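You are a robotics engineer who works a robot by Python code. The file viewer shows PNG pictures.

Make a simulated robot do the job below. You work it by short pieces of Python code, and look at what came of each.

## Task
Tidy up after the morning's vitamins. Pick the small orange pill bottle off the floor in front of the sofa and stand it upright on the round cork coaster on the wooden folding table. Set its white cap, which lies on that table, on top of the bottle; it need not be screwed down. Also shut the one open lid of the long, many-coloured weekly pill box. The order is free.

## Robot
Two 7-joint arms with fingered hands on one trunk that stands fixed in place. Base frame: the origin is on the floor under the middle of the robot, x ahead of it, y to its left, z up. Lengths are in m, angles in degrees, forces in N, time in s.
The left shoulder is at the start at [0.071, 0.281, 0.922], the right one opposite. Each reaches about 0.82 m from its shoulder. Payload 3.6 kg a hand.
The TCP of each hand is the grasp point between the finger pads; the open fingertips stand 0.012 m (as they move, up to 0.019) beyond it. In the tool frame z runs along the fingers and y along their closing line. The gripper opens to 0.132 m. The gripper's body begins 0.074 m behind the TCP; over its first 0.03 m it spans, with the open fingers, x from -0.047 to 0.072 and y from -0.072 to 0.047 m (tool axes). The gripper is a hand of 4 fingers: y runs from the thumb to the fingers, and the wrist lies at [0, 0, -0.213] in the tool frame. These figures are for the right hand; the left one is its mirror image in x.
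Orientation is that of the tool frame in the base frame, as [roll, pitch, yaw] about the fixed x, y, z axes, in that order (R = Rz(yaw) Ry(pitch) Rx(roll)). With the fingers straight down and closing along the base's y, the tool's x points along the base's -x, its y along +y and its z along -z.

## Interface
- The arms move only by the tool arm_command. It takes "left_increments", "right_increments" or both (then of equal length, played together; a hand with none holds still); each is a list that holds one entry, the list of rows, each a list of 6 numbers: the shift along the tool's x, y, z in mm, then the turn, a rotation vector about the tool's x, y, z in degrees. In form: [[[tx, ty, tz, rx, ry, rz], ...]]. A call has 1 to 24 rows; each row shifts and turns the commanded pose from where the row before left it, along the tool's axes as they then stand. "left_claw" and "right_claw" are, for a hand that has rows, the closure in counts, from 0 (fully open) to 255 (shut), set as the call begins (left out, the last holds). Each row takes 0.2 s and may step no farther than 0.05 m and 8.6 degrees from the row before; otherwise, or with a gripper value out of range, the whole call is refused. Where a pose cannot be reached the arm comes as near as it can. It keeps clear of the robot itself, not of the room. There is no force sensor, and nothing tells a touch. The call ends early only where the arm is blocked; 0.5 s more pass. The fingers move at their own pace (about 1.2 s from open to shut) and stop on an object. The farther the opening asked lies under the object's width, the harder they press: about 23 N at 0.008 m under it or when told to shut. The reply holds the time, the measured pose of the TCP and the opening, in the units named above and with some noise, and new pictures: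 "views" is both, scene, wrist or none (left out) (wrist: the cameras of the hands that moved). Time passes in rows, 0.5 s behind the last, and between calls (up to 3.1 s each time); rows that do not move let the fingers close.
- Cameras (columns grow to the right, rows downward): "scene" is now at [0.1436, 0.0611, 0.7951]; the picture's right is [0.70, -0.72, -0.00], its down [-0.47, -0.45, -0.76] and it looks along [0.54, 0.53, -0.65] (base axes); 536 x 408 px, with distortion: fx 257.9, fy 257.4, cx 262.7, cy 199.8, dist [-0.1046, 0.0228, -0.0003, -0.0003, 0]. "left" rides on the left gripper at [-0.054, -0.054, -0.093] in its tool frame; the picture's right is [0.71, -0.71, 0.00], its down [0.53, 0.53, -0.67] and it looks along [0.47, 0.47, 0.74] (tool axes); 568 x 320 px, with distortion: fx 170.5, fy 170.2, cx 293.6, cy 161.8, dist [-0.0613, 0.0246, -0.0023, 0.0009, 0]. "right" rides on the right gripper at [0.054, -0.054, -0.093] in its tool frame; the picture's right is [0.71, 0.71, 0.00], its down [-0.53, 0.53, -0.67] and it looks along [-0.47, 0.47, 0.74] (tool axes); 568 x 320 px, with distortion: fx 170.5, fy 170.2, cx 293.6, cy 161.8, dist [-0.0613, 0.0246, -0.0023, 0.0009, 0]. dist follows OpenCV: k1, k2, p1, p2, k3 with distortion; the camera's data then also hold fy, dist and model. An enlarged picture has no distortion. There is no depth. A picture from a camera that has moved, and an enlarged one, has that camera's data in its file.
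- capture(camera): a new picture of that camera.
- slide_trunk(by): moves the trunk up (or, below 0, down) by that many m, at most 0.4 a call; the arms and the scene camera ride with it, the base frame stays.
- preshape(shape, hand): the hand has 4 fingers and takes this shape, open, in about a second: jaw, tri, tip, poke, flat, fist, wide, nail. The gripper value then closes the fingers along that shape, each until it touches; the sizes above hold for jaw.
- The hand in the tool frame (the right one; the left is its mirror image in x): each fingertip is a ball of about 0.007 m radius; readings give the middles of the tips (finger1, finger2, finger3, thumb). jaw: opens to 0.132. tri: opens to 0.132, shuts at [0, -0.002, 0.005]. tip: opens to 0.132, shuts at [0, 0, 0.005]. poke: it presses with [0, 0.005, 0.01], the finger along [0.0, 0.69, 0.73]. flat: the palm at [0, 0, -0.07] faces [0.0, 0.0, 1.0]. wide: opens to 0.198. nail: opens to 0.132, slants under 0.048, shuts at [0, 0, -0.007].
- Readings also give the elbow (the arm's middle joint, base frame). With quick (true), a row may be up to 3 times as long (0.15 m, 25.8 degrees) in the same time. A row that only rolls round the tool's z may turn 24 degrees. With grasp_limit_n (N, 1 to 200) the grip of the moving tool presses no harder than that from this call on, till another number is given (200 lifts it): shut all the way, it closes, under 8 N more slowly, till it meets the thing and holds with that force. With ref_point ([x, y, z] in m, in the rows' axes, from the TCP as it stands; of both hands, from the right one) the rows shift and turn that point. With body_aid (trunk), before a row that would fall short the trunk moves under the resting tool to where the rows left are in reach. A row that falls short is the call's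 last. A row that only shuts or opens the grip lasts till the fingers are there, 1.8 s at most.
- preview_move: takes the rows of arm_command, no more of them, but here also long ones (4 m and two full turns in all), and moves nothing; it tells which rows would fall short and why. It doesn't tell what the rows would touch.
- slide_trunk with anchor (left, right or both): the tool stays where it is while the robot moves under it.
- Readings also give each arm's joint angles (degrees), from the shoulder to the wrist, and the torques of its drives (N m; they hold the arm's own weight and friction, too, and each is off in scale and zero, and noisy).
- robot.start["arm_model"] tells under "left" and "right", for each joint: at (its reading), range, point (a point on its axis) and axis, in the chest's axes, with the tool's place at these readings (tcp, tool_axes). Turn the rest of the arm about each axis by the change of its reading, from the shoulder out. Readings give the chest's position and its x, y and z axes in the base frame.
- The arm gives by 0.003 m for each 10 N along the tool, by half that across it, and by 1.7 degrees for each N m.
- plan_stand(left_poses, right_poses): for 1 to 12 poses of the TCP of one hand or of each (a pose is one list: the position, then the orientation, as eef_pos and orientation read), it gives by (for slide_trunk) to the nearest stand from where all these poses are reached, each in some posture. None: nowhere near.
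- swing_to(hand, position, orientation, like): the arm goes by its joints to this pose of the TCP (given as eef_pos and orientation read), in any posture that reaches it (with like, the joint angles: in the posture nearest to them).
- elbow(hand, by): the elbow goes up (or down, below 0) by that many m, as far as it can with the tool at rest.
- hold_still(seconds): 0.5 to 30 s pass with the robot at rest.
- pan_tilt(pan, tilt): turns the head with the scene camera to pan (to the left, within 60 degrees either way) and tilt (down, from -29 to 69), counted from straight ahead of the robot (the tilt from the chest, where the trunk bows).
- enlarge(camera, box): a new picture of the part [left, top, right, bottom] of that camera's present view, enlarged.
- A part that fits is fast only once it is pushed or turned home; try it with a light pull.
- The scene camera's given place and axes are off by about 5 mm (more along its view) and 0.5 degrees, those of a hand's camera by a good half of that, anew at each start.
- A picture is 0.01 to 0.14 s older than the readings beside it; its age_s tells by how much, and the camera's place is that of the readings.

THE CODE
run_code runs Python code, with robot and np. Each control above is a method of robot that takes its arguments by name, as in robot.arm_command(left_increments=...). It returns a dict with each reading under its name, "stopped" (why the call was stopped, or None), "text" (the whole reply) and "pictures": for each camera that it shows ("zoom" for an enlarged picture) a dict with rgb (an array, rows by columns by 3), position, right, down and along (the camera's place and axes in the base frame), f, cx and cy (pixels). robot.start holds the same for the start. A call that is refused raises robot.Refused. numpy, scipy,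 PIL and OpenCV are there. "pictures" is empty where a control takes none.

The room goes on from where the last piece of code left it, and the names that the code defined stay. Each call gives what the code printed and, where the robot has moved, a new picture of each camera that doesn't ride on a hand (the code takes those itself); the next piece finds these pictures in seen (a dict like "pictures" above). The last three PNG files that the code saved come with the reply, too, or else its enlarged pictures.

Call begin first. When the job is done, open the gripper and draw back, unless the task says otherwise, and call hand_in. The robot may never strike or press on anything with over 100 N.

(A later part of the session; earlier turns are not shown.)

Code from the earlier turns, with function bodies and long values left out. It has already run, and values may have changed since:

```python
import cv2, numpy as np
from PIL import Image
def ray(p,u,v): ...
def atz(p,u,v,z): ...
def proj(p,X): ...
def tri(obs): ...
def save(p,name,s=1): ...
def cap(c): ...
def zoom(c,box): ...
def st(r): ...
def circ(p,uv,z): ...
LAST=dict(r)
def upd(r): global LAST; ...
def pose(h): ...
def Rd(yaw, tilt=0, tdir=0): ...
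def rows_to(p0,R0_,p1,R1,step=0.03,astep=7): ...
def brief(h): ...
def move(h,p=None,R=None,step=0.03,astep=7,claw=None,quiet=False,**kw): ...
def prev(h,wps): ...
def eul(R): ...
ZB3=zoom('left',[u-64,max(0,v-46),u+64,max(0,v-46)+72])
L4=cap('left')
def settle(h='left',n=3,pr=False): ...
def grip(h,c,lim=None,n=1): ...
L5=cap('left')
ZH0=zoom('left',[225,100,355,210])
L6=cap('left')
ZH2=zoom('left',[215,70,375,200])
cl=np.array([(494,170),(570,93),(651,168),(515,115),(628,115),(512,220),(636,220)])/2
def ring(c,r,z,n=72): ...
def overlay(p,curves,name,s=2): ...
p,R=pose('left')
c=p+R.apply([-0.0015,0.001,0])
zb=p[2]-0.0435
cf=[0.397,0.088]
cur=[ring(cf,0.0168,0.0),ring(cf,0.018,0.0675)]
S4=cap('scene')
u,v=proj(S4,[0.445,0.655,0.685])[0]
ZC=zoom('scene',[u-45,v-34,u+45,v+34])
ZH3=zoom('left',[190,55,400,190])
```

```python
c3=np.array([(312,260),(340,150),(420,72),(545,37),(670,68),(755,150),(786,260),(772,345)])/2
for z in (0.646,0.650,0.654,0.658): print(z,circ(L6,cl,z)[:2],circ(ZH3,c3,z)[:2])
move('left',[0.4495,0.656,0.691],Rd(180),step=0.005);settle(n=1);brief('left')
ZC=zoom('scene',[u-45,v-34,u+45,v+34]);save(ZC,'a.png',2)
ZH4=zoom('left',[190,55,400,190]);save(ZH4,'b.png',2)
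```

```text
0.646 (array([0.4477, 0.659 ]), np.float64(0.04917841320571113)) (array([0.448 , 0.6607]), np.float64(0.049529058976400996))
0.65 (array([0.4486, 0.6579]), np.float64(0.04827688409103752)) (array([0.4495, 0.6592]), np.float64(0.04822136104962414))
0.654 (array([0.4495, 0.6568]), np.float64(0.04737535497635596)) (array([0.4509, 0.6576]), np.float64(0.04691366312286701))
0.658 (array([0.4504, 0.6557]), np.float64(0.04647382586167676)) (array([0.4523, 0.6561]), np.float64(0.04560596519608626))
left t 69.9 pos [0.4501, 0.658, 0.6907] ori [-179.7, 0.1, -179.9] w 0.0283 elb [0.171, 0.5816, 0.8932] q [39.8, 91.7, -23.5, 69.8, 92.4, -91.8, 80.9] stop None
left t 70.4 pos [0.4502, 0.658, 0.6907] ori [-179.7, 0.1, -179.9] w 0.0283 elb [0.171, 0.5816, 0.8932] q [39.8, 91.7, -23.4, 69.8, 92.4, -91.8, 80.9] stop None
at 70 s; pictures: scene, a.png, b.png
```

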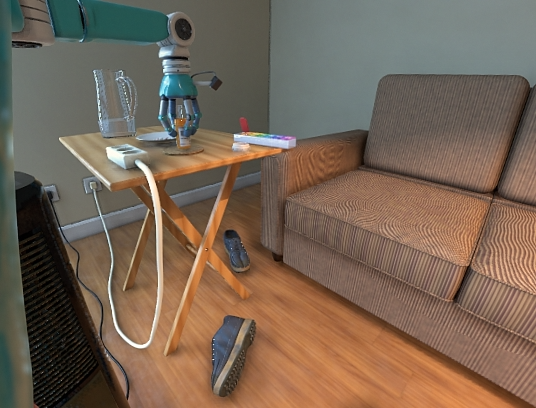

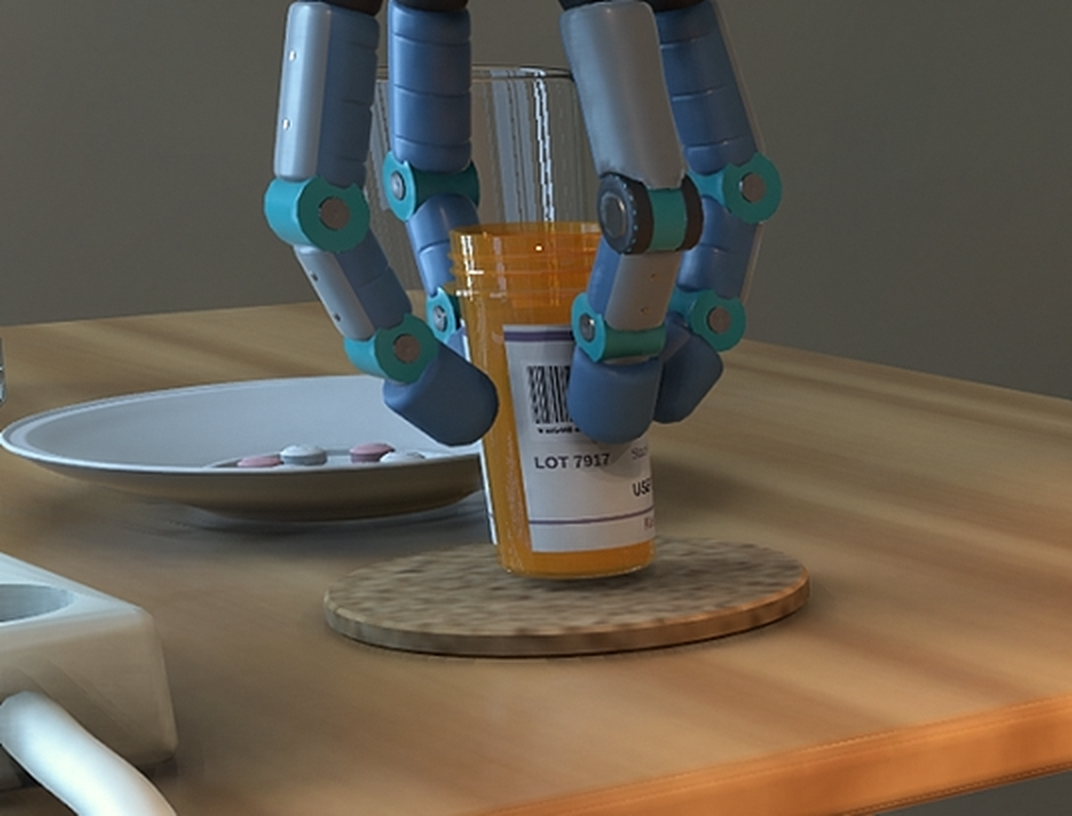

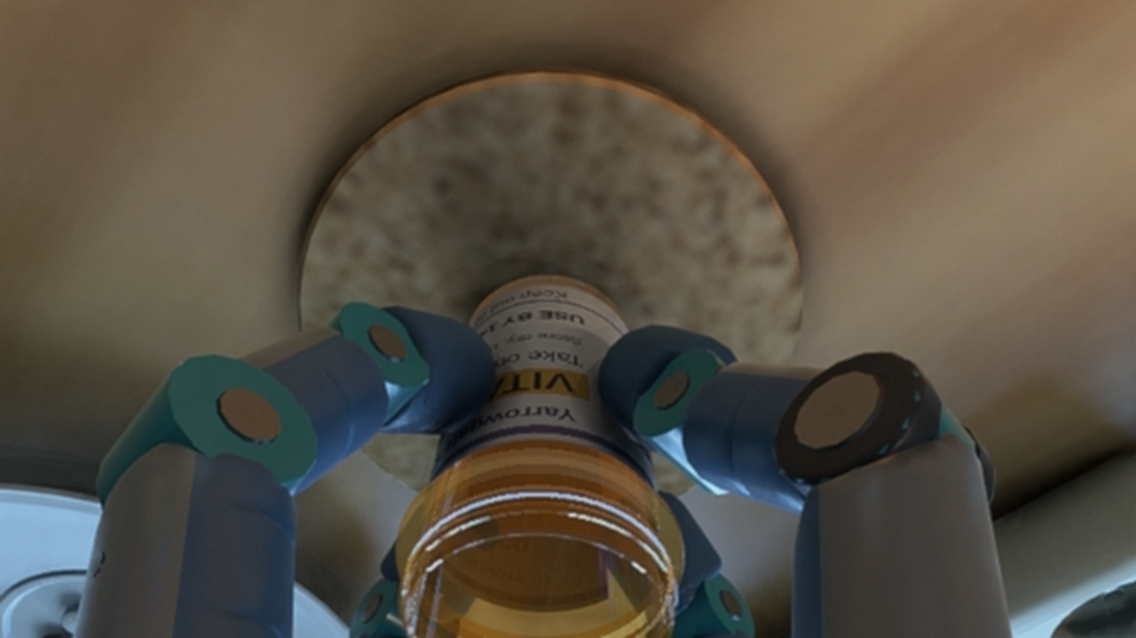

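```python
def rel(h,d,n=1,**kw):
    p,R=pose(h);t=R.inv().apply(np.array(d,float))*1000/n
    r=upd(robot.arm_command(**{h+'_increments':[[[float(x) for x in t]+[0,0,0]]*n]},**kw));brief(h);return r
rel('left',[-0.0005,0,-0.004],n=3);settle(n=1);brief('left');print(LAST['left_fingertips'])
ZC=zoom('scene',[u-45,v-34,u+45,v+34]);save(ZC,'a.png',2)
ZH4=zoom('left',[190,55,400,190]);save(ZH4,'b.png',2)
```

```text
left t 71.5 pos [0.4491, 0.656, 0.6882] ori [-179.7, 0.1, -179.8] w 0.0283 elb [0.1695, 0.5807, 0.8961] q [39.1, 91.8, -23.4, 70.3, 92.6, -91.2, 81.1] stop None
left t 72.0 pos [0.449, 0.656, 0.6882] ori [-179.7, 0.1, -179.8] w 0.0284 elb [0.1695, 0.5807, 0.8961] q [39.1, 91.7, -23.4, 70.3, 92.6, -91.2, 81.1] stop None
[[-0.0208, -0.0001, 0.0046], [-0.0008, 0.0216, 0.0049], [0.0211, 0.0, 0.0048], [0.0004, -0.0198, 0.0049]]
at 72 s; pictures: scene, a.png, b.png
```

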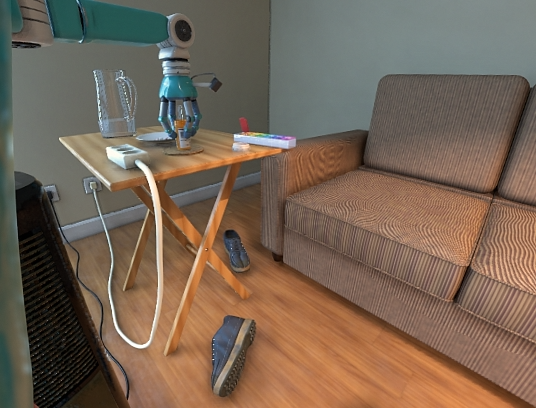

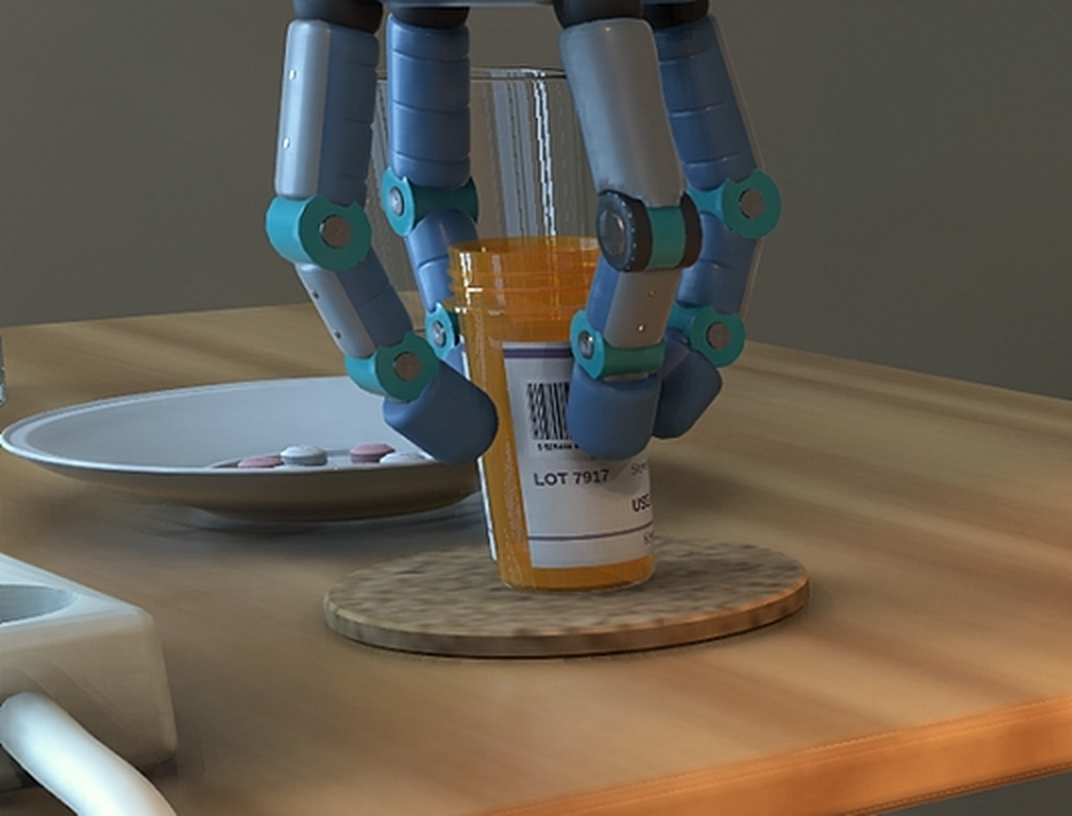

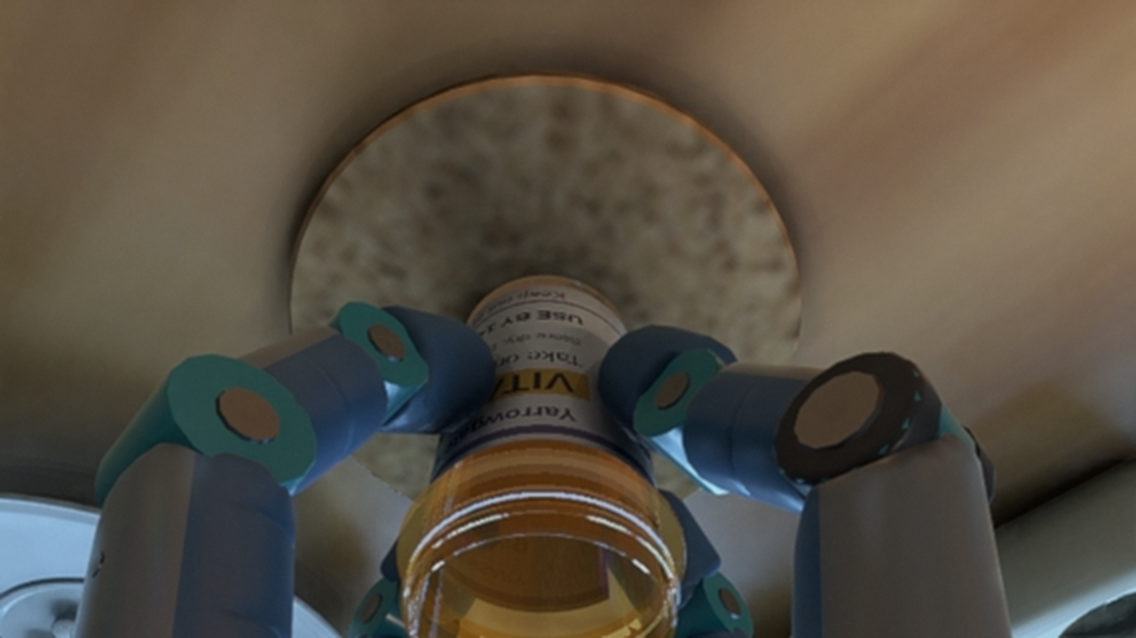

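```python
rel('left',[0,0,-0.0012],n=2)
grip('left',190,n=3)
grip('left',110,n=3)
ZC=zoom('scene',[u-45,v-34,u+45,v+34]);save(ZC,'a.png',1.5)
ZH5=zoom('left',[190,75,400,210]);save(ZH5,'b.png',2)
```

```text
left t 72.9 pos [0.4488, 0.6559, 0.6879] ori [-179.8, 0.2, -179.8] w 0.0285 elb [0.1695, 0.5807, 0.8961] q [38.9, 91.8, -23.3, 70.4, 92.7, -91.0, 81.1] stop None
left t 74.0 pos [0.4483, 0.6566, 0.6845] ori [-179.7, 0.1, -179.8] w 0.0327 elb [0.169, 0.5843, 0.8961] q [38.7, 91.8, -23.3, 70.4, 92.7, -90.9, 81.1] stop None
[[-0.0242, 0.0002, 0.0049], [-0.0006, 0.0245, 0.0048], [0.0225, 0.0, 0.0054], [-0.0002, -0.0223, 0.0049]]
left t 75.4 pos [0.4484, 0.6567, 0.6846] ori [-179.7, 0.1, -179.8] w 0.0746 elb [0.169, 0.5843, 0.8961] q [38.7, 91.8, -23.3, 70.4, 92.7, -90.9, 81.1] stop None
[[-0.0444, 0.0008, 0.0049], [-0.0002, 0.0439, 0.0057], [0.0441, -0.0006, 0.0054], [-0.0008, -0.0452, 0.0047]]
at 75 s; pictures: scene, a.png, b.png
```

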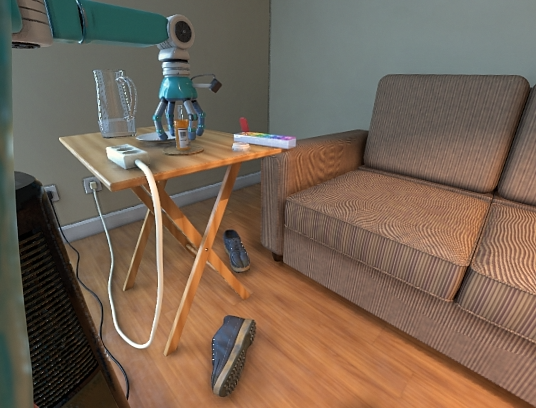

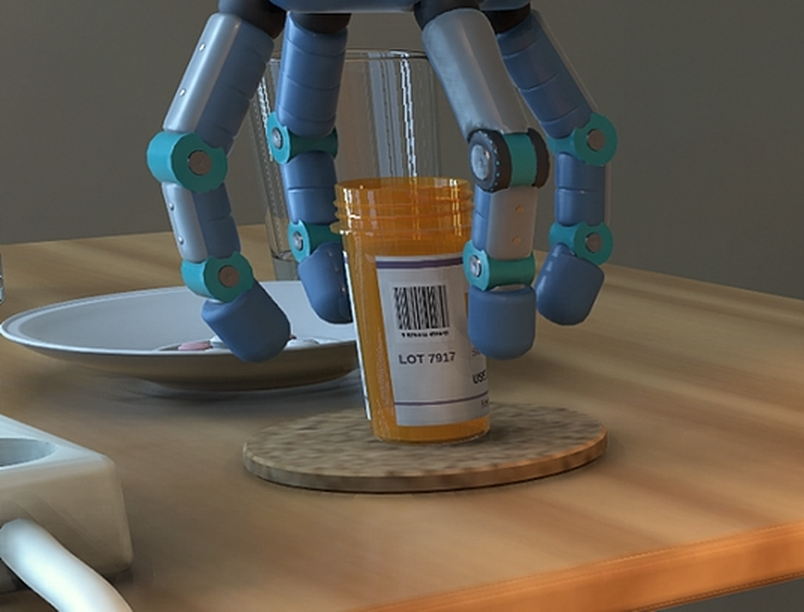

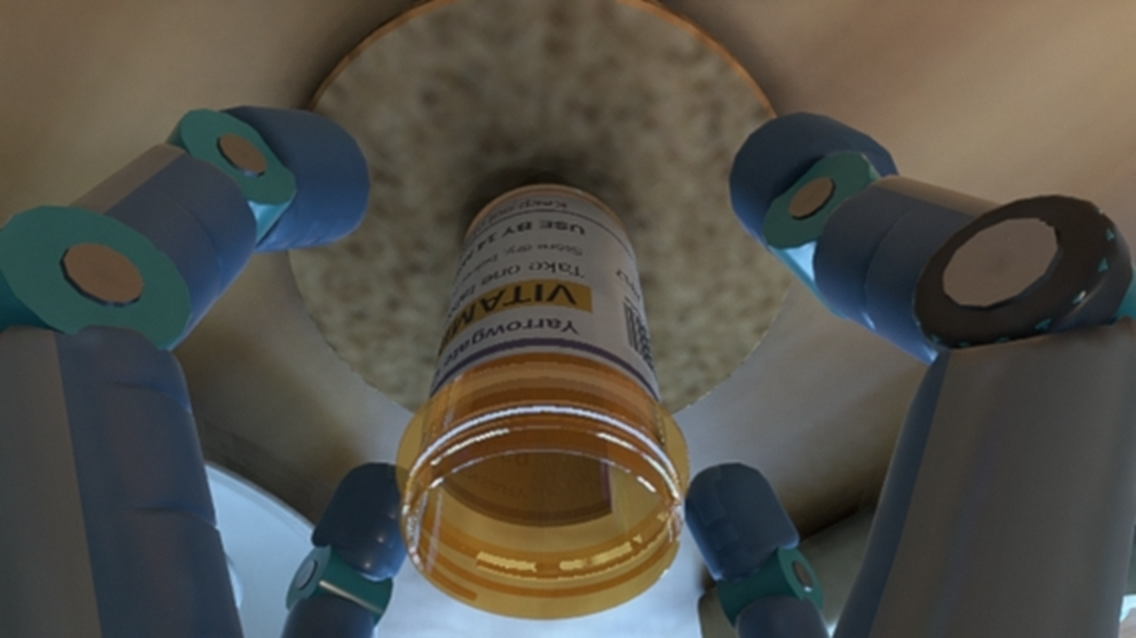

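```python
move('left',[0.4485,0.6567,0.745],Rd(180),step=0.012);settle(n=1);brief('left')
def hz(X,w=60,h=34,c='left'):
    p=cap(c);u,v=proj(p,X)[0];H,W=p['rgb'].shape[:2]
    u=min(max(u,w),W-w);v=min(max(v,h),H-h)
    return zoom(c,[u-w,v-h,u+w,v+h])
ZR1=hz([0.449,0.657,0.715],72,41);save(ZR1,'a.png',2)
ZS1=hz([0.449,0.657,0.69],45,34,'scene');save(ZS1,'c.png',2)
move('left',[0.4485,0.6567,0.81],Rd(180),step=0.02);settle(n=1);brief('left')
ZR2=hz([0.449,0.657,0.71],56,32);save(ZR2,'b.png',2)
```

```text
left t 77.0 pos [0.4499, 0.6555, 0.7465] ori [-179.7, 0.1, -179.8] w 0.0746 elb [0.1738, 0.576, 0.9137] q [46.1, 93.6, -22.3, 68.3, 92.0, -99.4, 80.3] stop None
left t 77.5 pos [0.45, 0.6561, 0.7442] ori [-179.7, 0.1, -179.8] w 0.0746 elb [0.1735, 0.5807, 0.9149] q [45.9, 93.7, -22.2, 68.4, 92.2, -99.3, 80.4] stop None
left t 78.7 pos [0.447, 0.6564, 0.8131] ori [-179.9, -0.3, -179.8] w 0.0746 elb [0.1886, 0.5716, 0.9308] q [57.9, 93.5, -22.7, 64.0, 87.6, -110.2, 78.5] stop None
left t 79.2 pos [0.447, 0.6563, 0.8128] ori [-179.9, -0.4, -179.8] w 0.0746 elb [0.1886, 0.5716, 0.9308] q [57.9, 93.5, -22.7, 64.1, 87.6, -110.2, 78.6] stop None
at 79 s; pictures: scene, a.png, c.png, b.png
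```

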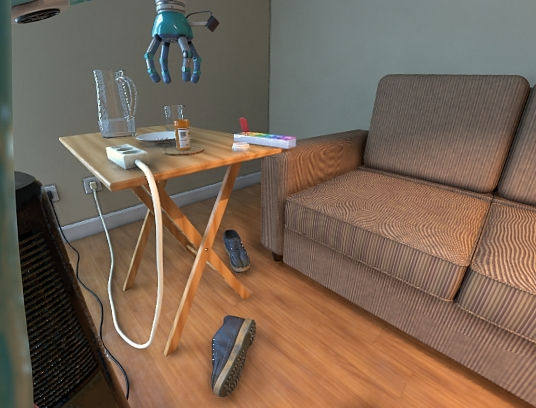

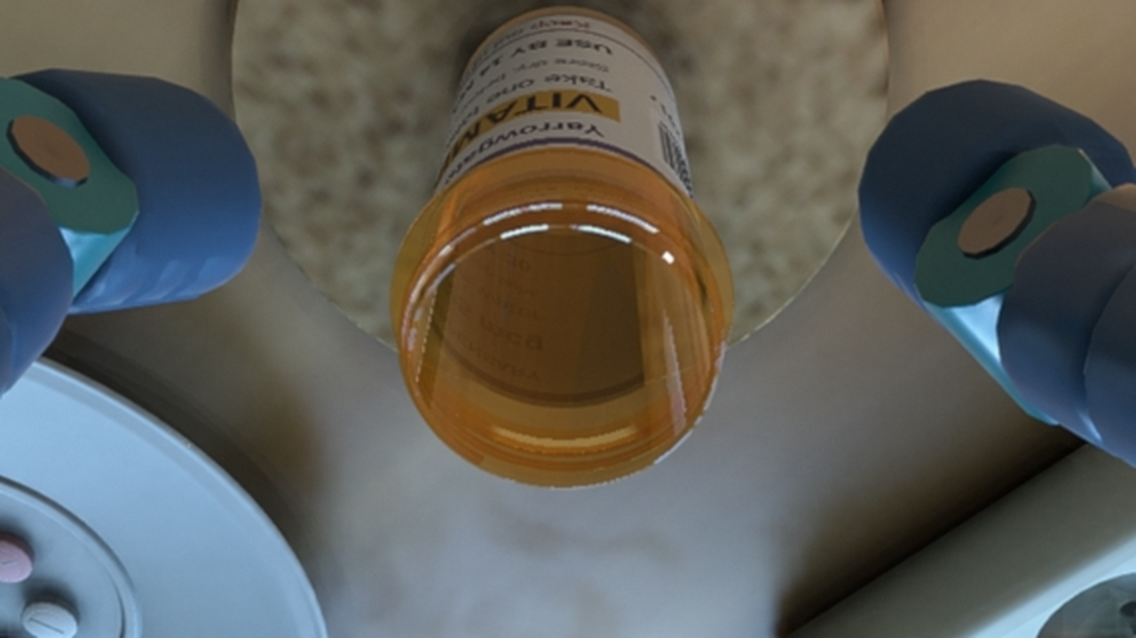

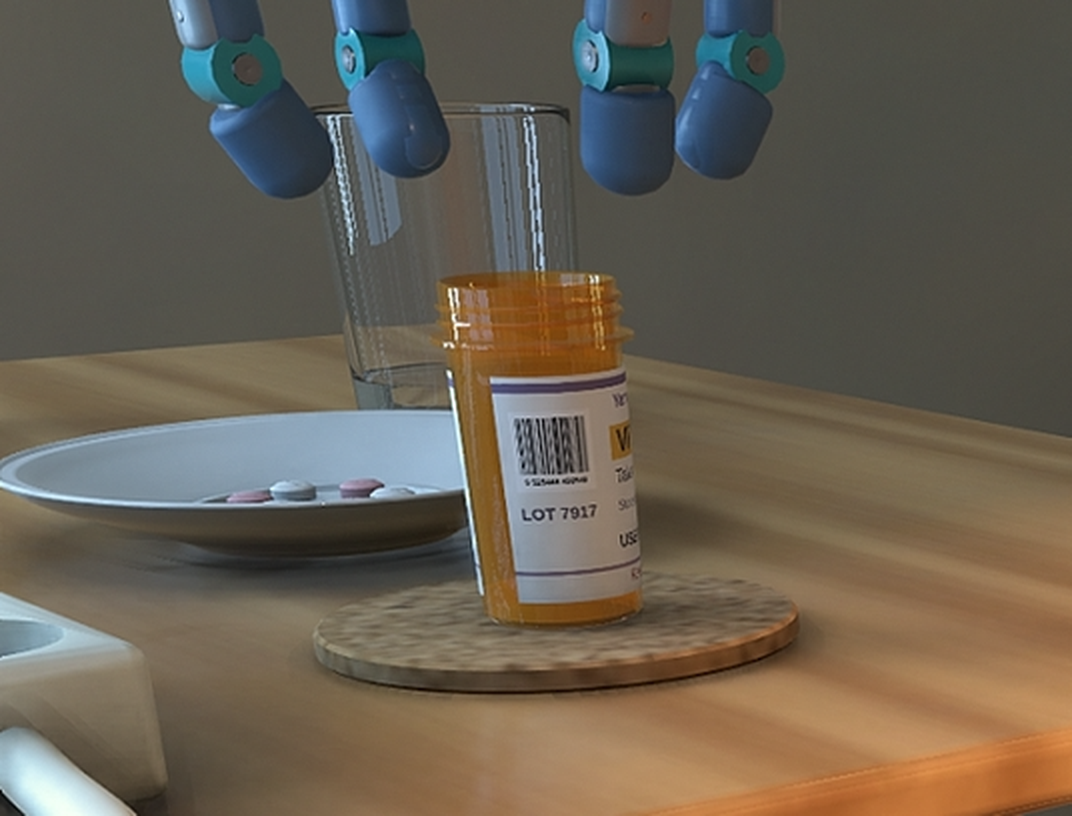

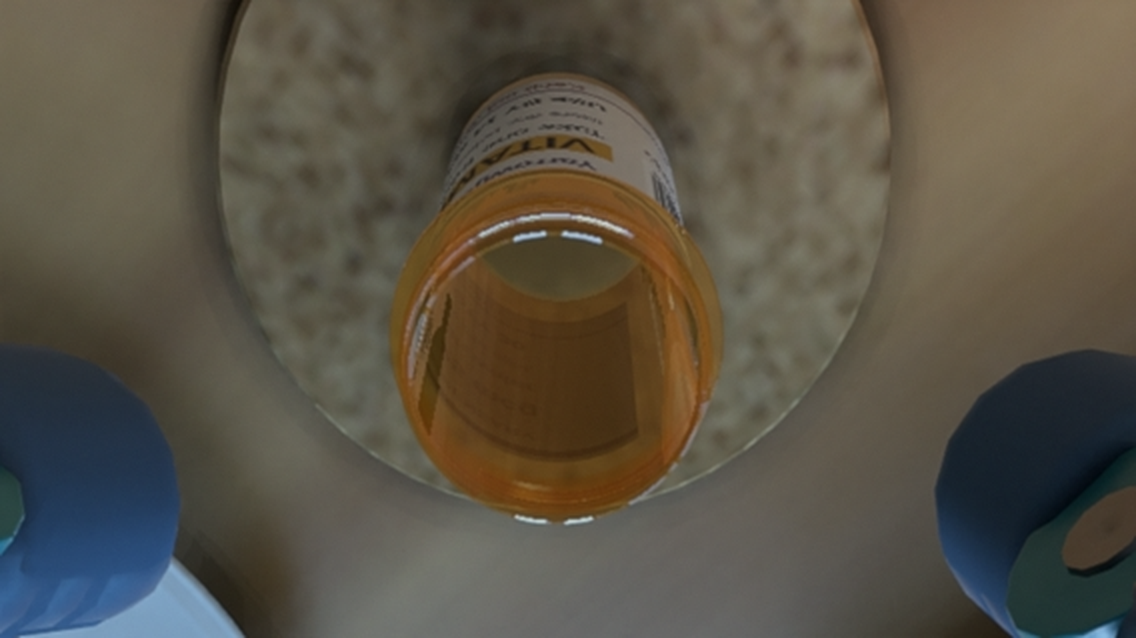

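```python
r1=np.array([(565,224),(411,360),(718,350),(570,489),(470,255),(665,255),(465,455),(670,452)])/2
r2=np.array([(556,233),(413,380),(699,380),(556,523),(460,272),(655,272),(455,483),(657,483)])/2
for z in (0.714,0.718,0.722,0.726): print(z,circ(ZR1,r1,z)[:2],circ(ZR2,r2,z)[:2])
move('left',[0.4485,0.6567,0.76],Rd(180),step=0.02)
prev('left',[([0.4485,0.6567,0.76],Rd(90))]);prev('left',[([0.4485,0.6567,0.76],Rd(-90))])
```

```text
0.714 (array([0.4456, 0.6618]), np.float64(0.01742955582463892)) (array([0.4467, 0.6614]), np.float64(0.01711509092294616))
0.718 (array([0.4473, 0.66  ]), np.float64(0.016877113484694683)) (array([0.4479, 0.6602]), np.float64(0.01675534124510541))
0.722 (array([0.4491, 0.6581]), np.float64(0.016324671144781047)) (array([0.449, 0.659]), np.float64(0.016395591567276928))
0.726 (array([0.4509, 0.6563]), np.float64(0.015772228804866027)) (array([0.4501, 0.6578]), np.float64(0.016035841889437304))
left t 80.2 pos [0.45, 0.6564, 0.7592] ori [179.6, 0.0, 179.7] w 0.0746 elb [0.1739, 0.5793, 0.921] q [47.4, 93.4, -22.4, 68.0, 90.8, -100.8, 79.8] stop None
every row is in reach
left fingertips at the last pose, as now bent (base frame): [[0.448, 0.613, 0.755], [0.492, 0.657, 0.755], [0.448, 0.701, 0.755], [0.404, 0.657, 0.755]]
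every row is in reach
left fingertips at the last pose, as now bent (base frame): [[0.448, 0.701, 0.755], [0.404, 0.657, 0.755], [0.448, 0.613, 0.755], [0.492, 0.657, 0.755]]
at 80 s; pictures: scene
```

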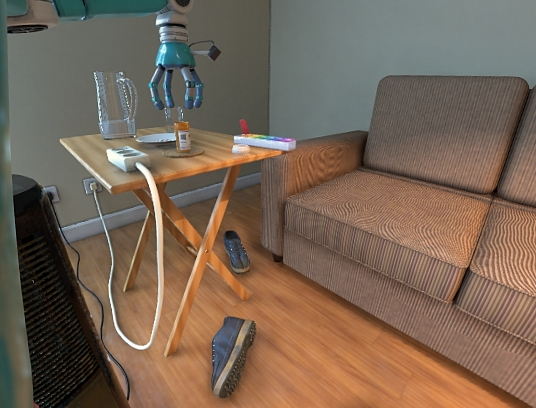

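```python
move('left',[0.4485,0.6567,0.76],Rd(-90),astep=8);settle(n=1);brief('left')
ZR3=hz([0.449,0.657,0.715],72,41);save(ZR3,'a.png',2)
if LAST['left_joint angles'][6]<30:
    move('left',[0.4485,0.6567,0.76],Rd(0),astep=8);settle(n=1);brief('left')
    ZR4=hz([0.449,0.657,0.715],72,41);save(ZR4,'b.png',2)
```

```text
left t 83.0 pos [0.4466, 0.6568, 0.7596] ori [-179.9, -0.1, -89.9] w 0.0746 elb [0.1739, 0.5795, 0.9139] q [46.2, 93.0, -20.3, 67.9, 90.4, -101.5, 170.1] stop None
left t 83.5 pos [0.4467, 0.6569, 0.7594] ori [-180.0, -0.1, -90.0] w 0.0746 elb [0.1739, 0.5795, 0.9139] q [46.3, 92.9, -20.4, 67.9, 90.4, -101.5, 170.0] stop None
at 83 s; pictures: scene, a.png
```

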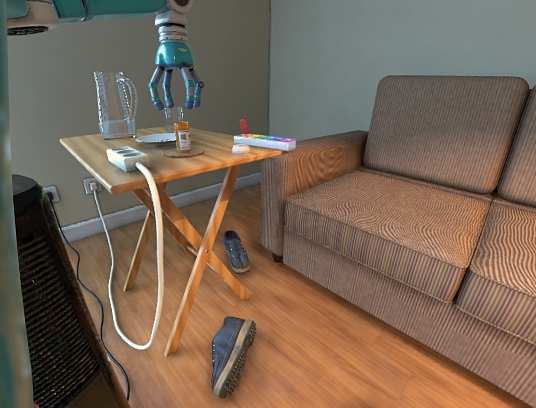

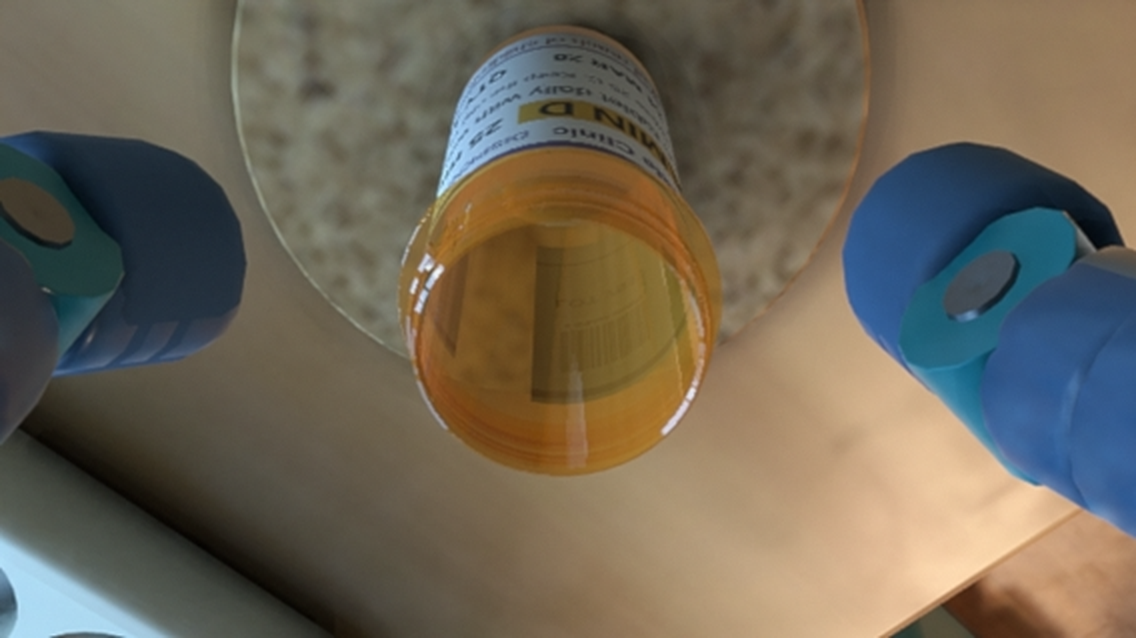

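```python
def roll(h,deg):
    n=int(np.ceil(abs(deg)/15))
    r=upd(robot.arm_command(**{h+'_increments':[[[0,0,0,0,0,deg/n]]*n]}));return r
roll('left',180);settle(n=1);brief('left')
ZR4=hz([0.449,0.657,0.715],72,41);save(ZR4,'a.png',2)
if LAST['left_joint angles'][6]<30:
    roll('left',90);settle(n=1);brief('left')
    ZR5=hz([0.449,0.657,0.715],72,41);save(ZR5,'b.png',2)
```

```text
left t 86.7 pos [0.4475, 0.6582, 0.7601] ori [179.7, 0.1, 89.9] w 0.0746 elb [0.1713, 0.5788, 0.9189] q [46.5, 93.7, -21.3, 67.9, 91.3, -100.7, -10.3] stop None
left t 89.1 pos [0.4477, 0.6579, 0.7602] ori [179.9, -0.4, 0.0] w 0.0746 elb [0.1761, 0.5769, 0.9175] q [45.8, 92.9, -19.4, 67.8, 90.2, -101.5, -100.1] stop None
at 89 s; pictures: scene, a.png, b.png
```

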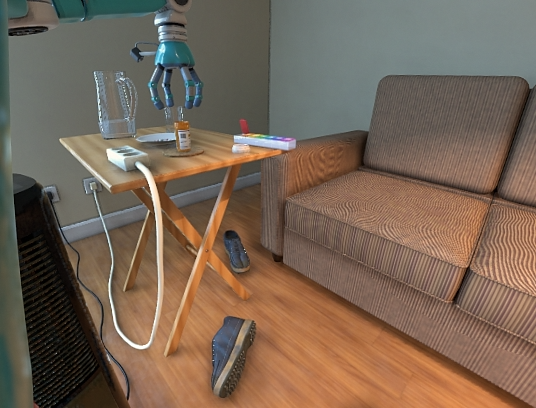

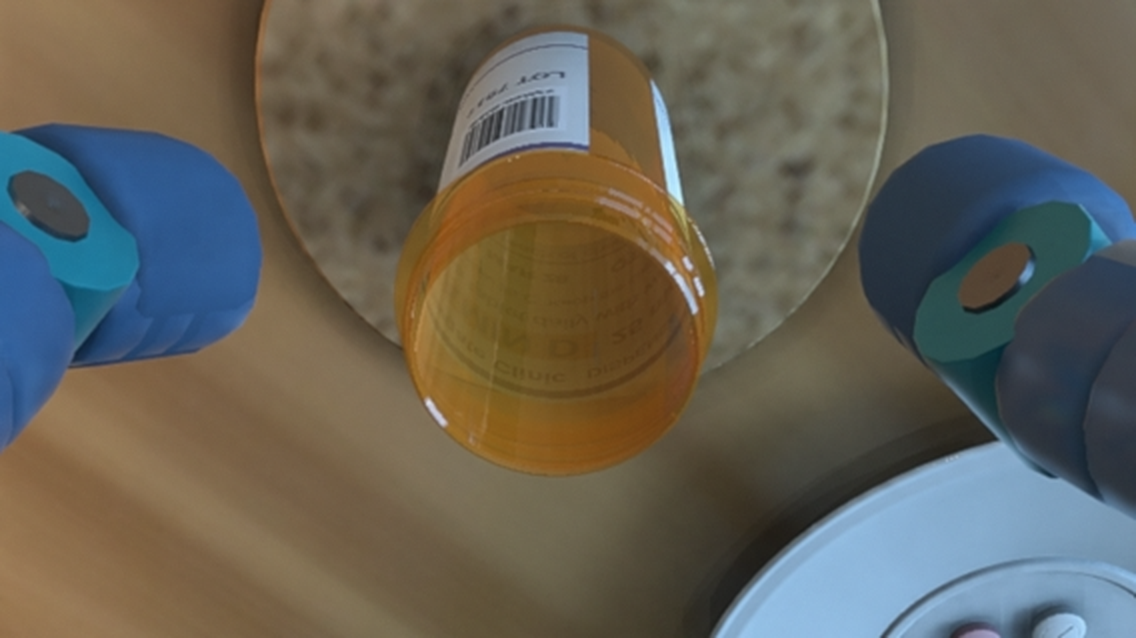

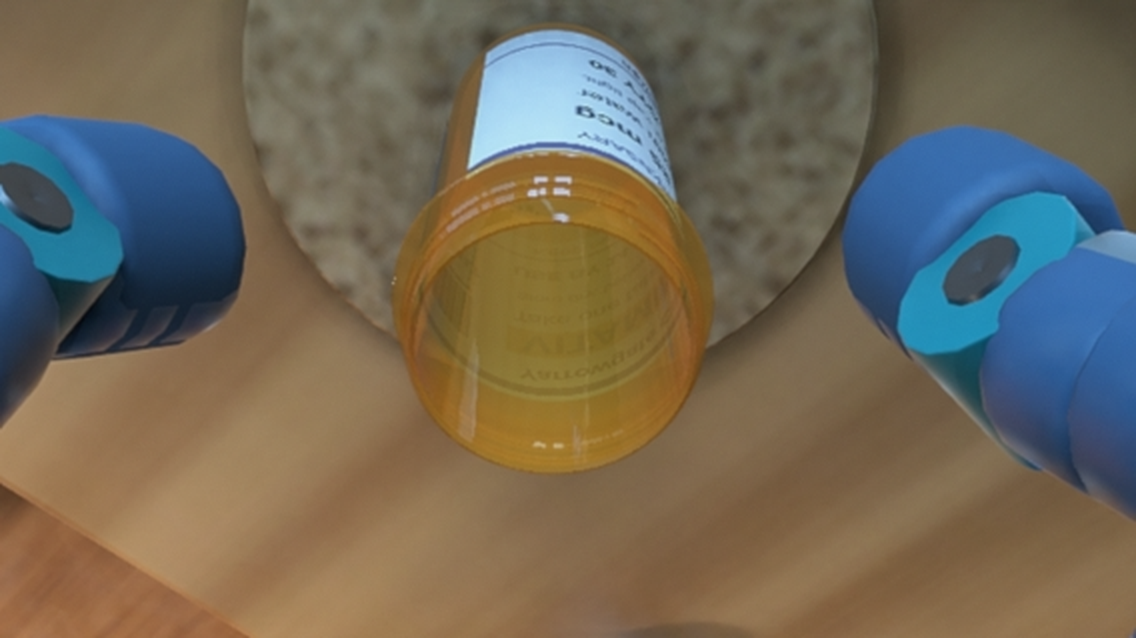

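```python
r3=np.array([(560,216),(566,476),(450,437),(680,425),(415,345),(707,345)])/2
r4=np.array([(552,215),(557,476),(445,435),(670,432),(410,345),(701,345)])/2
r5=np.array([(555,217),(555,473),(445,432),(668,428),(410,345),(699,345)])/2
for z in (0.718,0.720,0.722,0.724): print(z,[np.r_[circ(a,b,z)[0],circ(a,b,z)[1]] for a,b in((ZR1,r1),(ZR3,r3),(ZR4,r4),(ZR5,r5))])
move('left',[0.47,0.62,0.78],Rd(0),step=0.02)
prev('left',[([0.556,0.568,0.76],Rd(0)),([0.556,0.568,0.66],Rd(0))])
```

```text
0.718 [array([0.4473, 0.66  , 0.0169]), array([0.4463, 0.6562, 0.0172]), array([0.4514, 0.6572, 0.0171]), array([0.449 , 0.6544, 0.0172])]
0.72 [array([0.4482, 0.659 , 0.0166]), array([0.4471, 0.657 , 0.0169]), array([0.4506, 0.6564, 0.0169]), array([0.4482, 0.6552, 0.0169])]
0.722 [array([0.4491, 0.6581, 0.0163]), array([0.448 , 0.6578, 0.0166]), array([0.4497, 0.6556, 0.0166]), array([0.4474, 0.6561, 0.0167])]
0.724 [array([0.45  , 0.6572, 0.016 ]), array([0.4488, 0.6586, 0.0164]), array([0.4488, 0.6548, 0.0164]), array([0.4465, 0.6569, 0.0164])]
left t 90.1 pos [0.4698, 0.6201, 0.7802] ori [-180.0, 0.0, 0.0] w 0.0746 elb [0.1959, 0.5732, 0.9131] q [53.5, 88.7, -21.4, 70.6, 86.6, -106.4, -93.8] stop None
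every row is in reach
left fingertips at the last pose, as now bent (base frame): [[0.512, 0.567, 0.655], [0.556, 0.523, 0.655], [0.6, 0.567, 0.655], [0.556, 0.611, 0.655]]
at 90 s; pictures: scene
```

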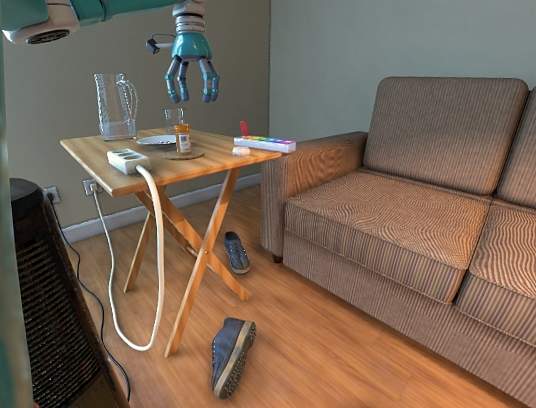

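```python
move('left',[0.556,0.568,0.76],Rd(0),step=0.02);settle(n=1);brief('left')
La=cap('left');save(La,'l.png',2)
ZK1=hz([0.557,0.568,0.655],48,27);save(ZK1,'a.png',2)
move('left',[0.556,0.568,0.76],Rd(90),astep=8);settle(n=1);brief('left')
Lb=cap('left');save(Lb,'b.png',2)
```

```text
left t 91.9 pos [0.558, 0.5661, 0.76] ori [-180.0, 0.1, -0.1] w 0.0746 elb [0.2825, 0.5258, 0.8896] q [72.6, 72.7, -31.9, 57.1, 74.8, -108.0, -92.8] stop None
left t 92.4 pos [0.5579, 0.5663, 0.7599] ori [180.0, 0.1, -0.1] w 0.0746 elb [0.2809, 0.5246, 0.8917] q [72.6, 72.7, -31.9, 57.2, 74.8, -108.0, -92.8] stop None
left t 95.3 pos [0.5547, 0.5686, 0.7595] ori [-179.8, 0.0, 89.8] w 0.0746 elb [0.281, 0.53, 0.8919] q [72.8, 73.3, -31.2, 57.6, 74.8, -108.8, -2.9] stop None
left t 95.8 pos [0.555, 0.5686, 0.7594] ori [-179.9, -0.1, 89.9] w 0.0746 elb [0.2797, 0.528, 0.8911] q [72.6, 73.4, -31.1, 57.8, 74.9, -108.6, -2.8] stop None
at 96 s; pictures: scene, l.png, a.png, b.png
```

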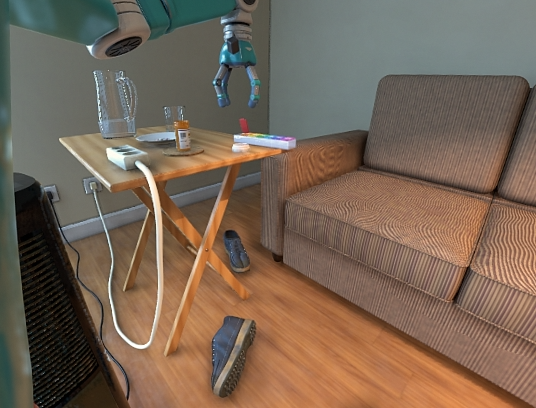

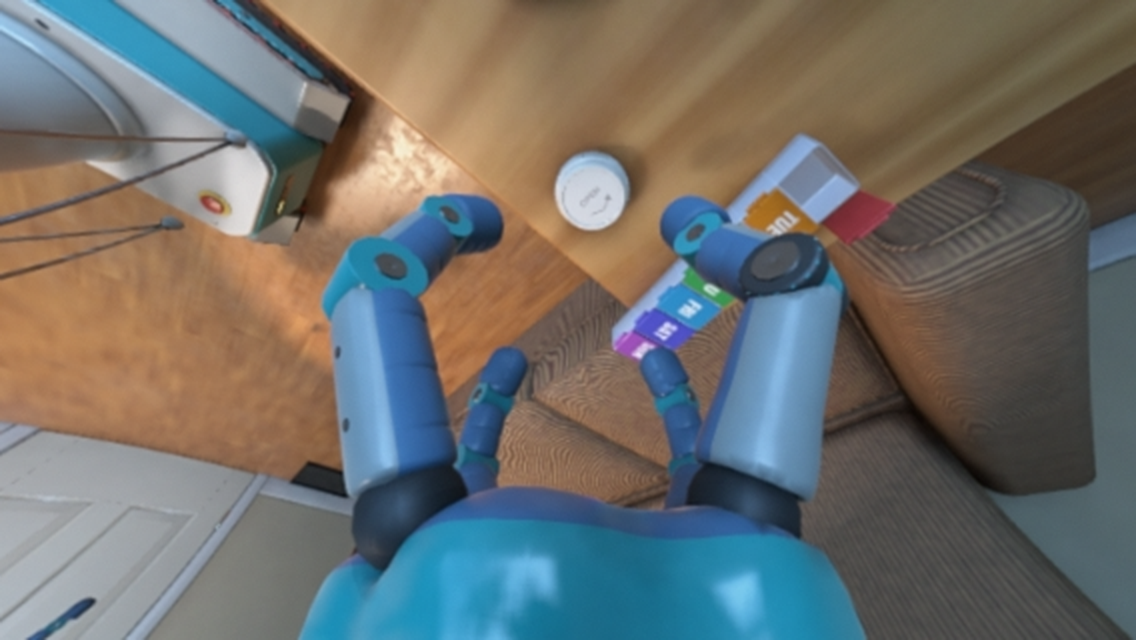

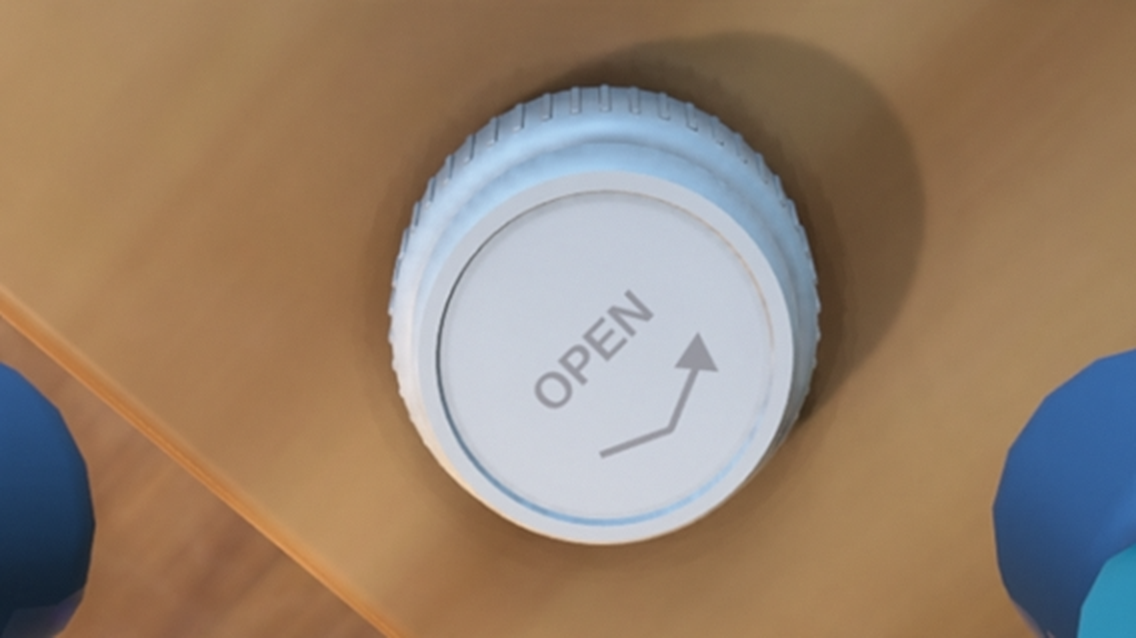

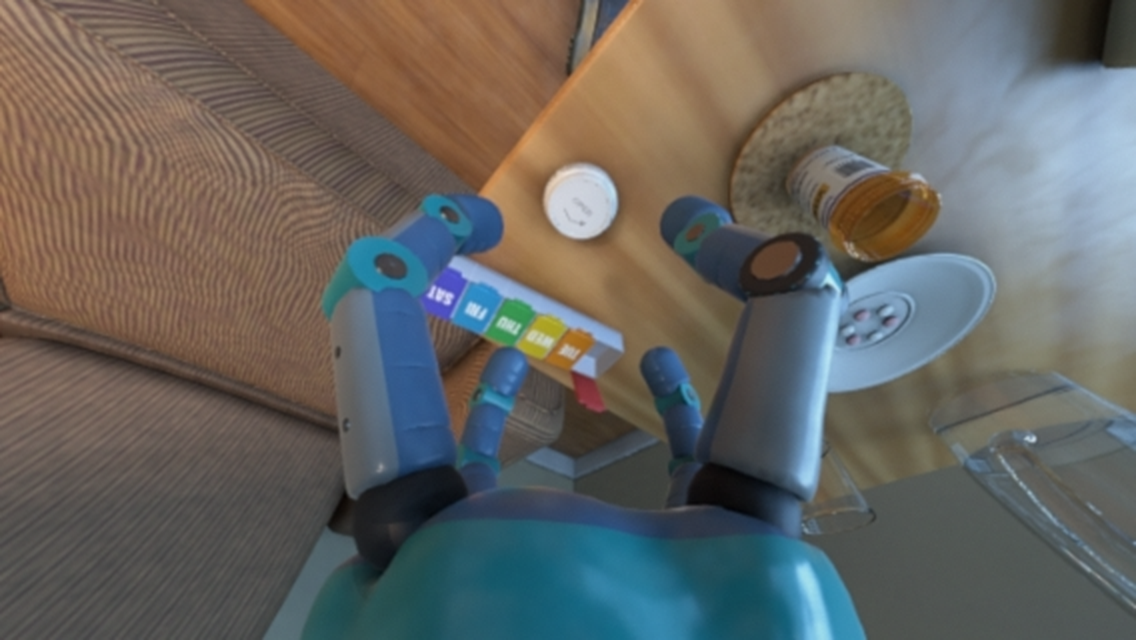

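```python
ZK2=hz([0.557,0.568,0.655],48,27)
ZP2=hz([0.645,0.665,0.685],48,27);save(ZP2,'a.png',2)
move('left',[0.556,0.568,0.76],Rd(0),astep=8);settle(n=1);brief('left')
ZP1=hz([0.645,0.665,0.685],72,41);save(ZP1,'b.png',2);save(ZK2,'c.png',2)
```

```text
left t 98.7 pos [0.5556, 0.5663, 0.7608] ori [179.9, 0.0, -0.1] w 0.0746 elb [0.2788, 0.5287, 0.8944] q [73.9, 74.2, -34.1, 57.7, 77.1, -107.6, -92.3] stop None
left t 99.2 pos [0.5555, 0.5663, 0.7608] ori [179.9, 0.0, 0.2] w 0.0746 elb [0.2804, 0.5273, 0.8948] q [73.9, 74.2, -34.1, 57.8, 77.1, -107.6, -92.1] stop None
at 99 s; pictures: scene, a.png, b.png, c.png
```

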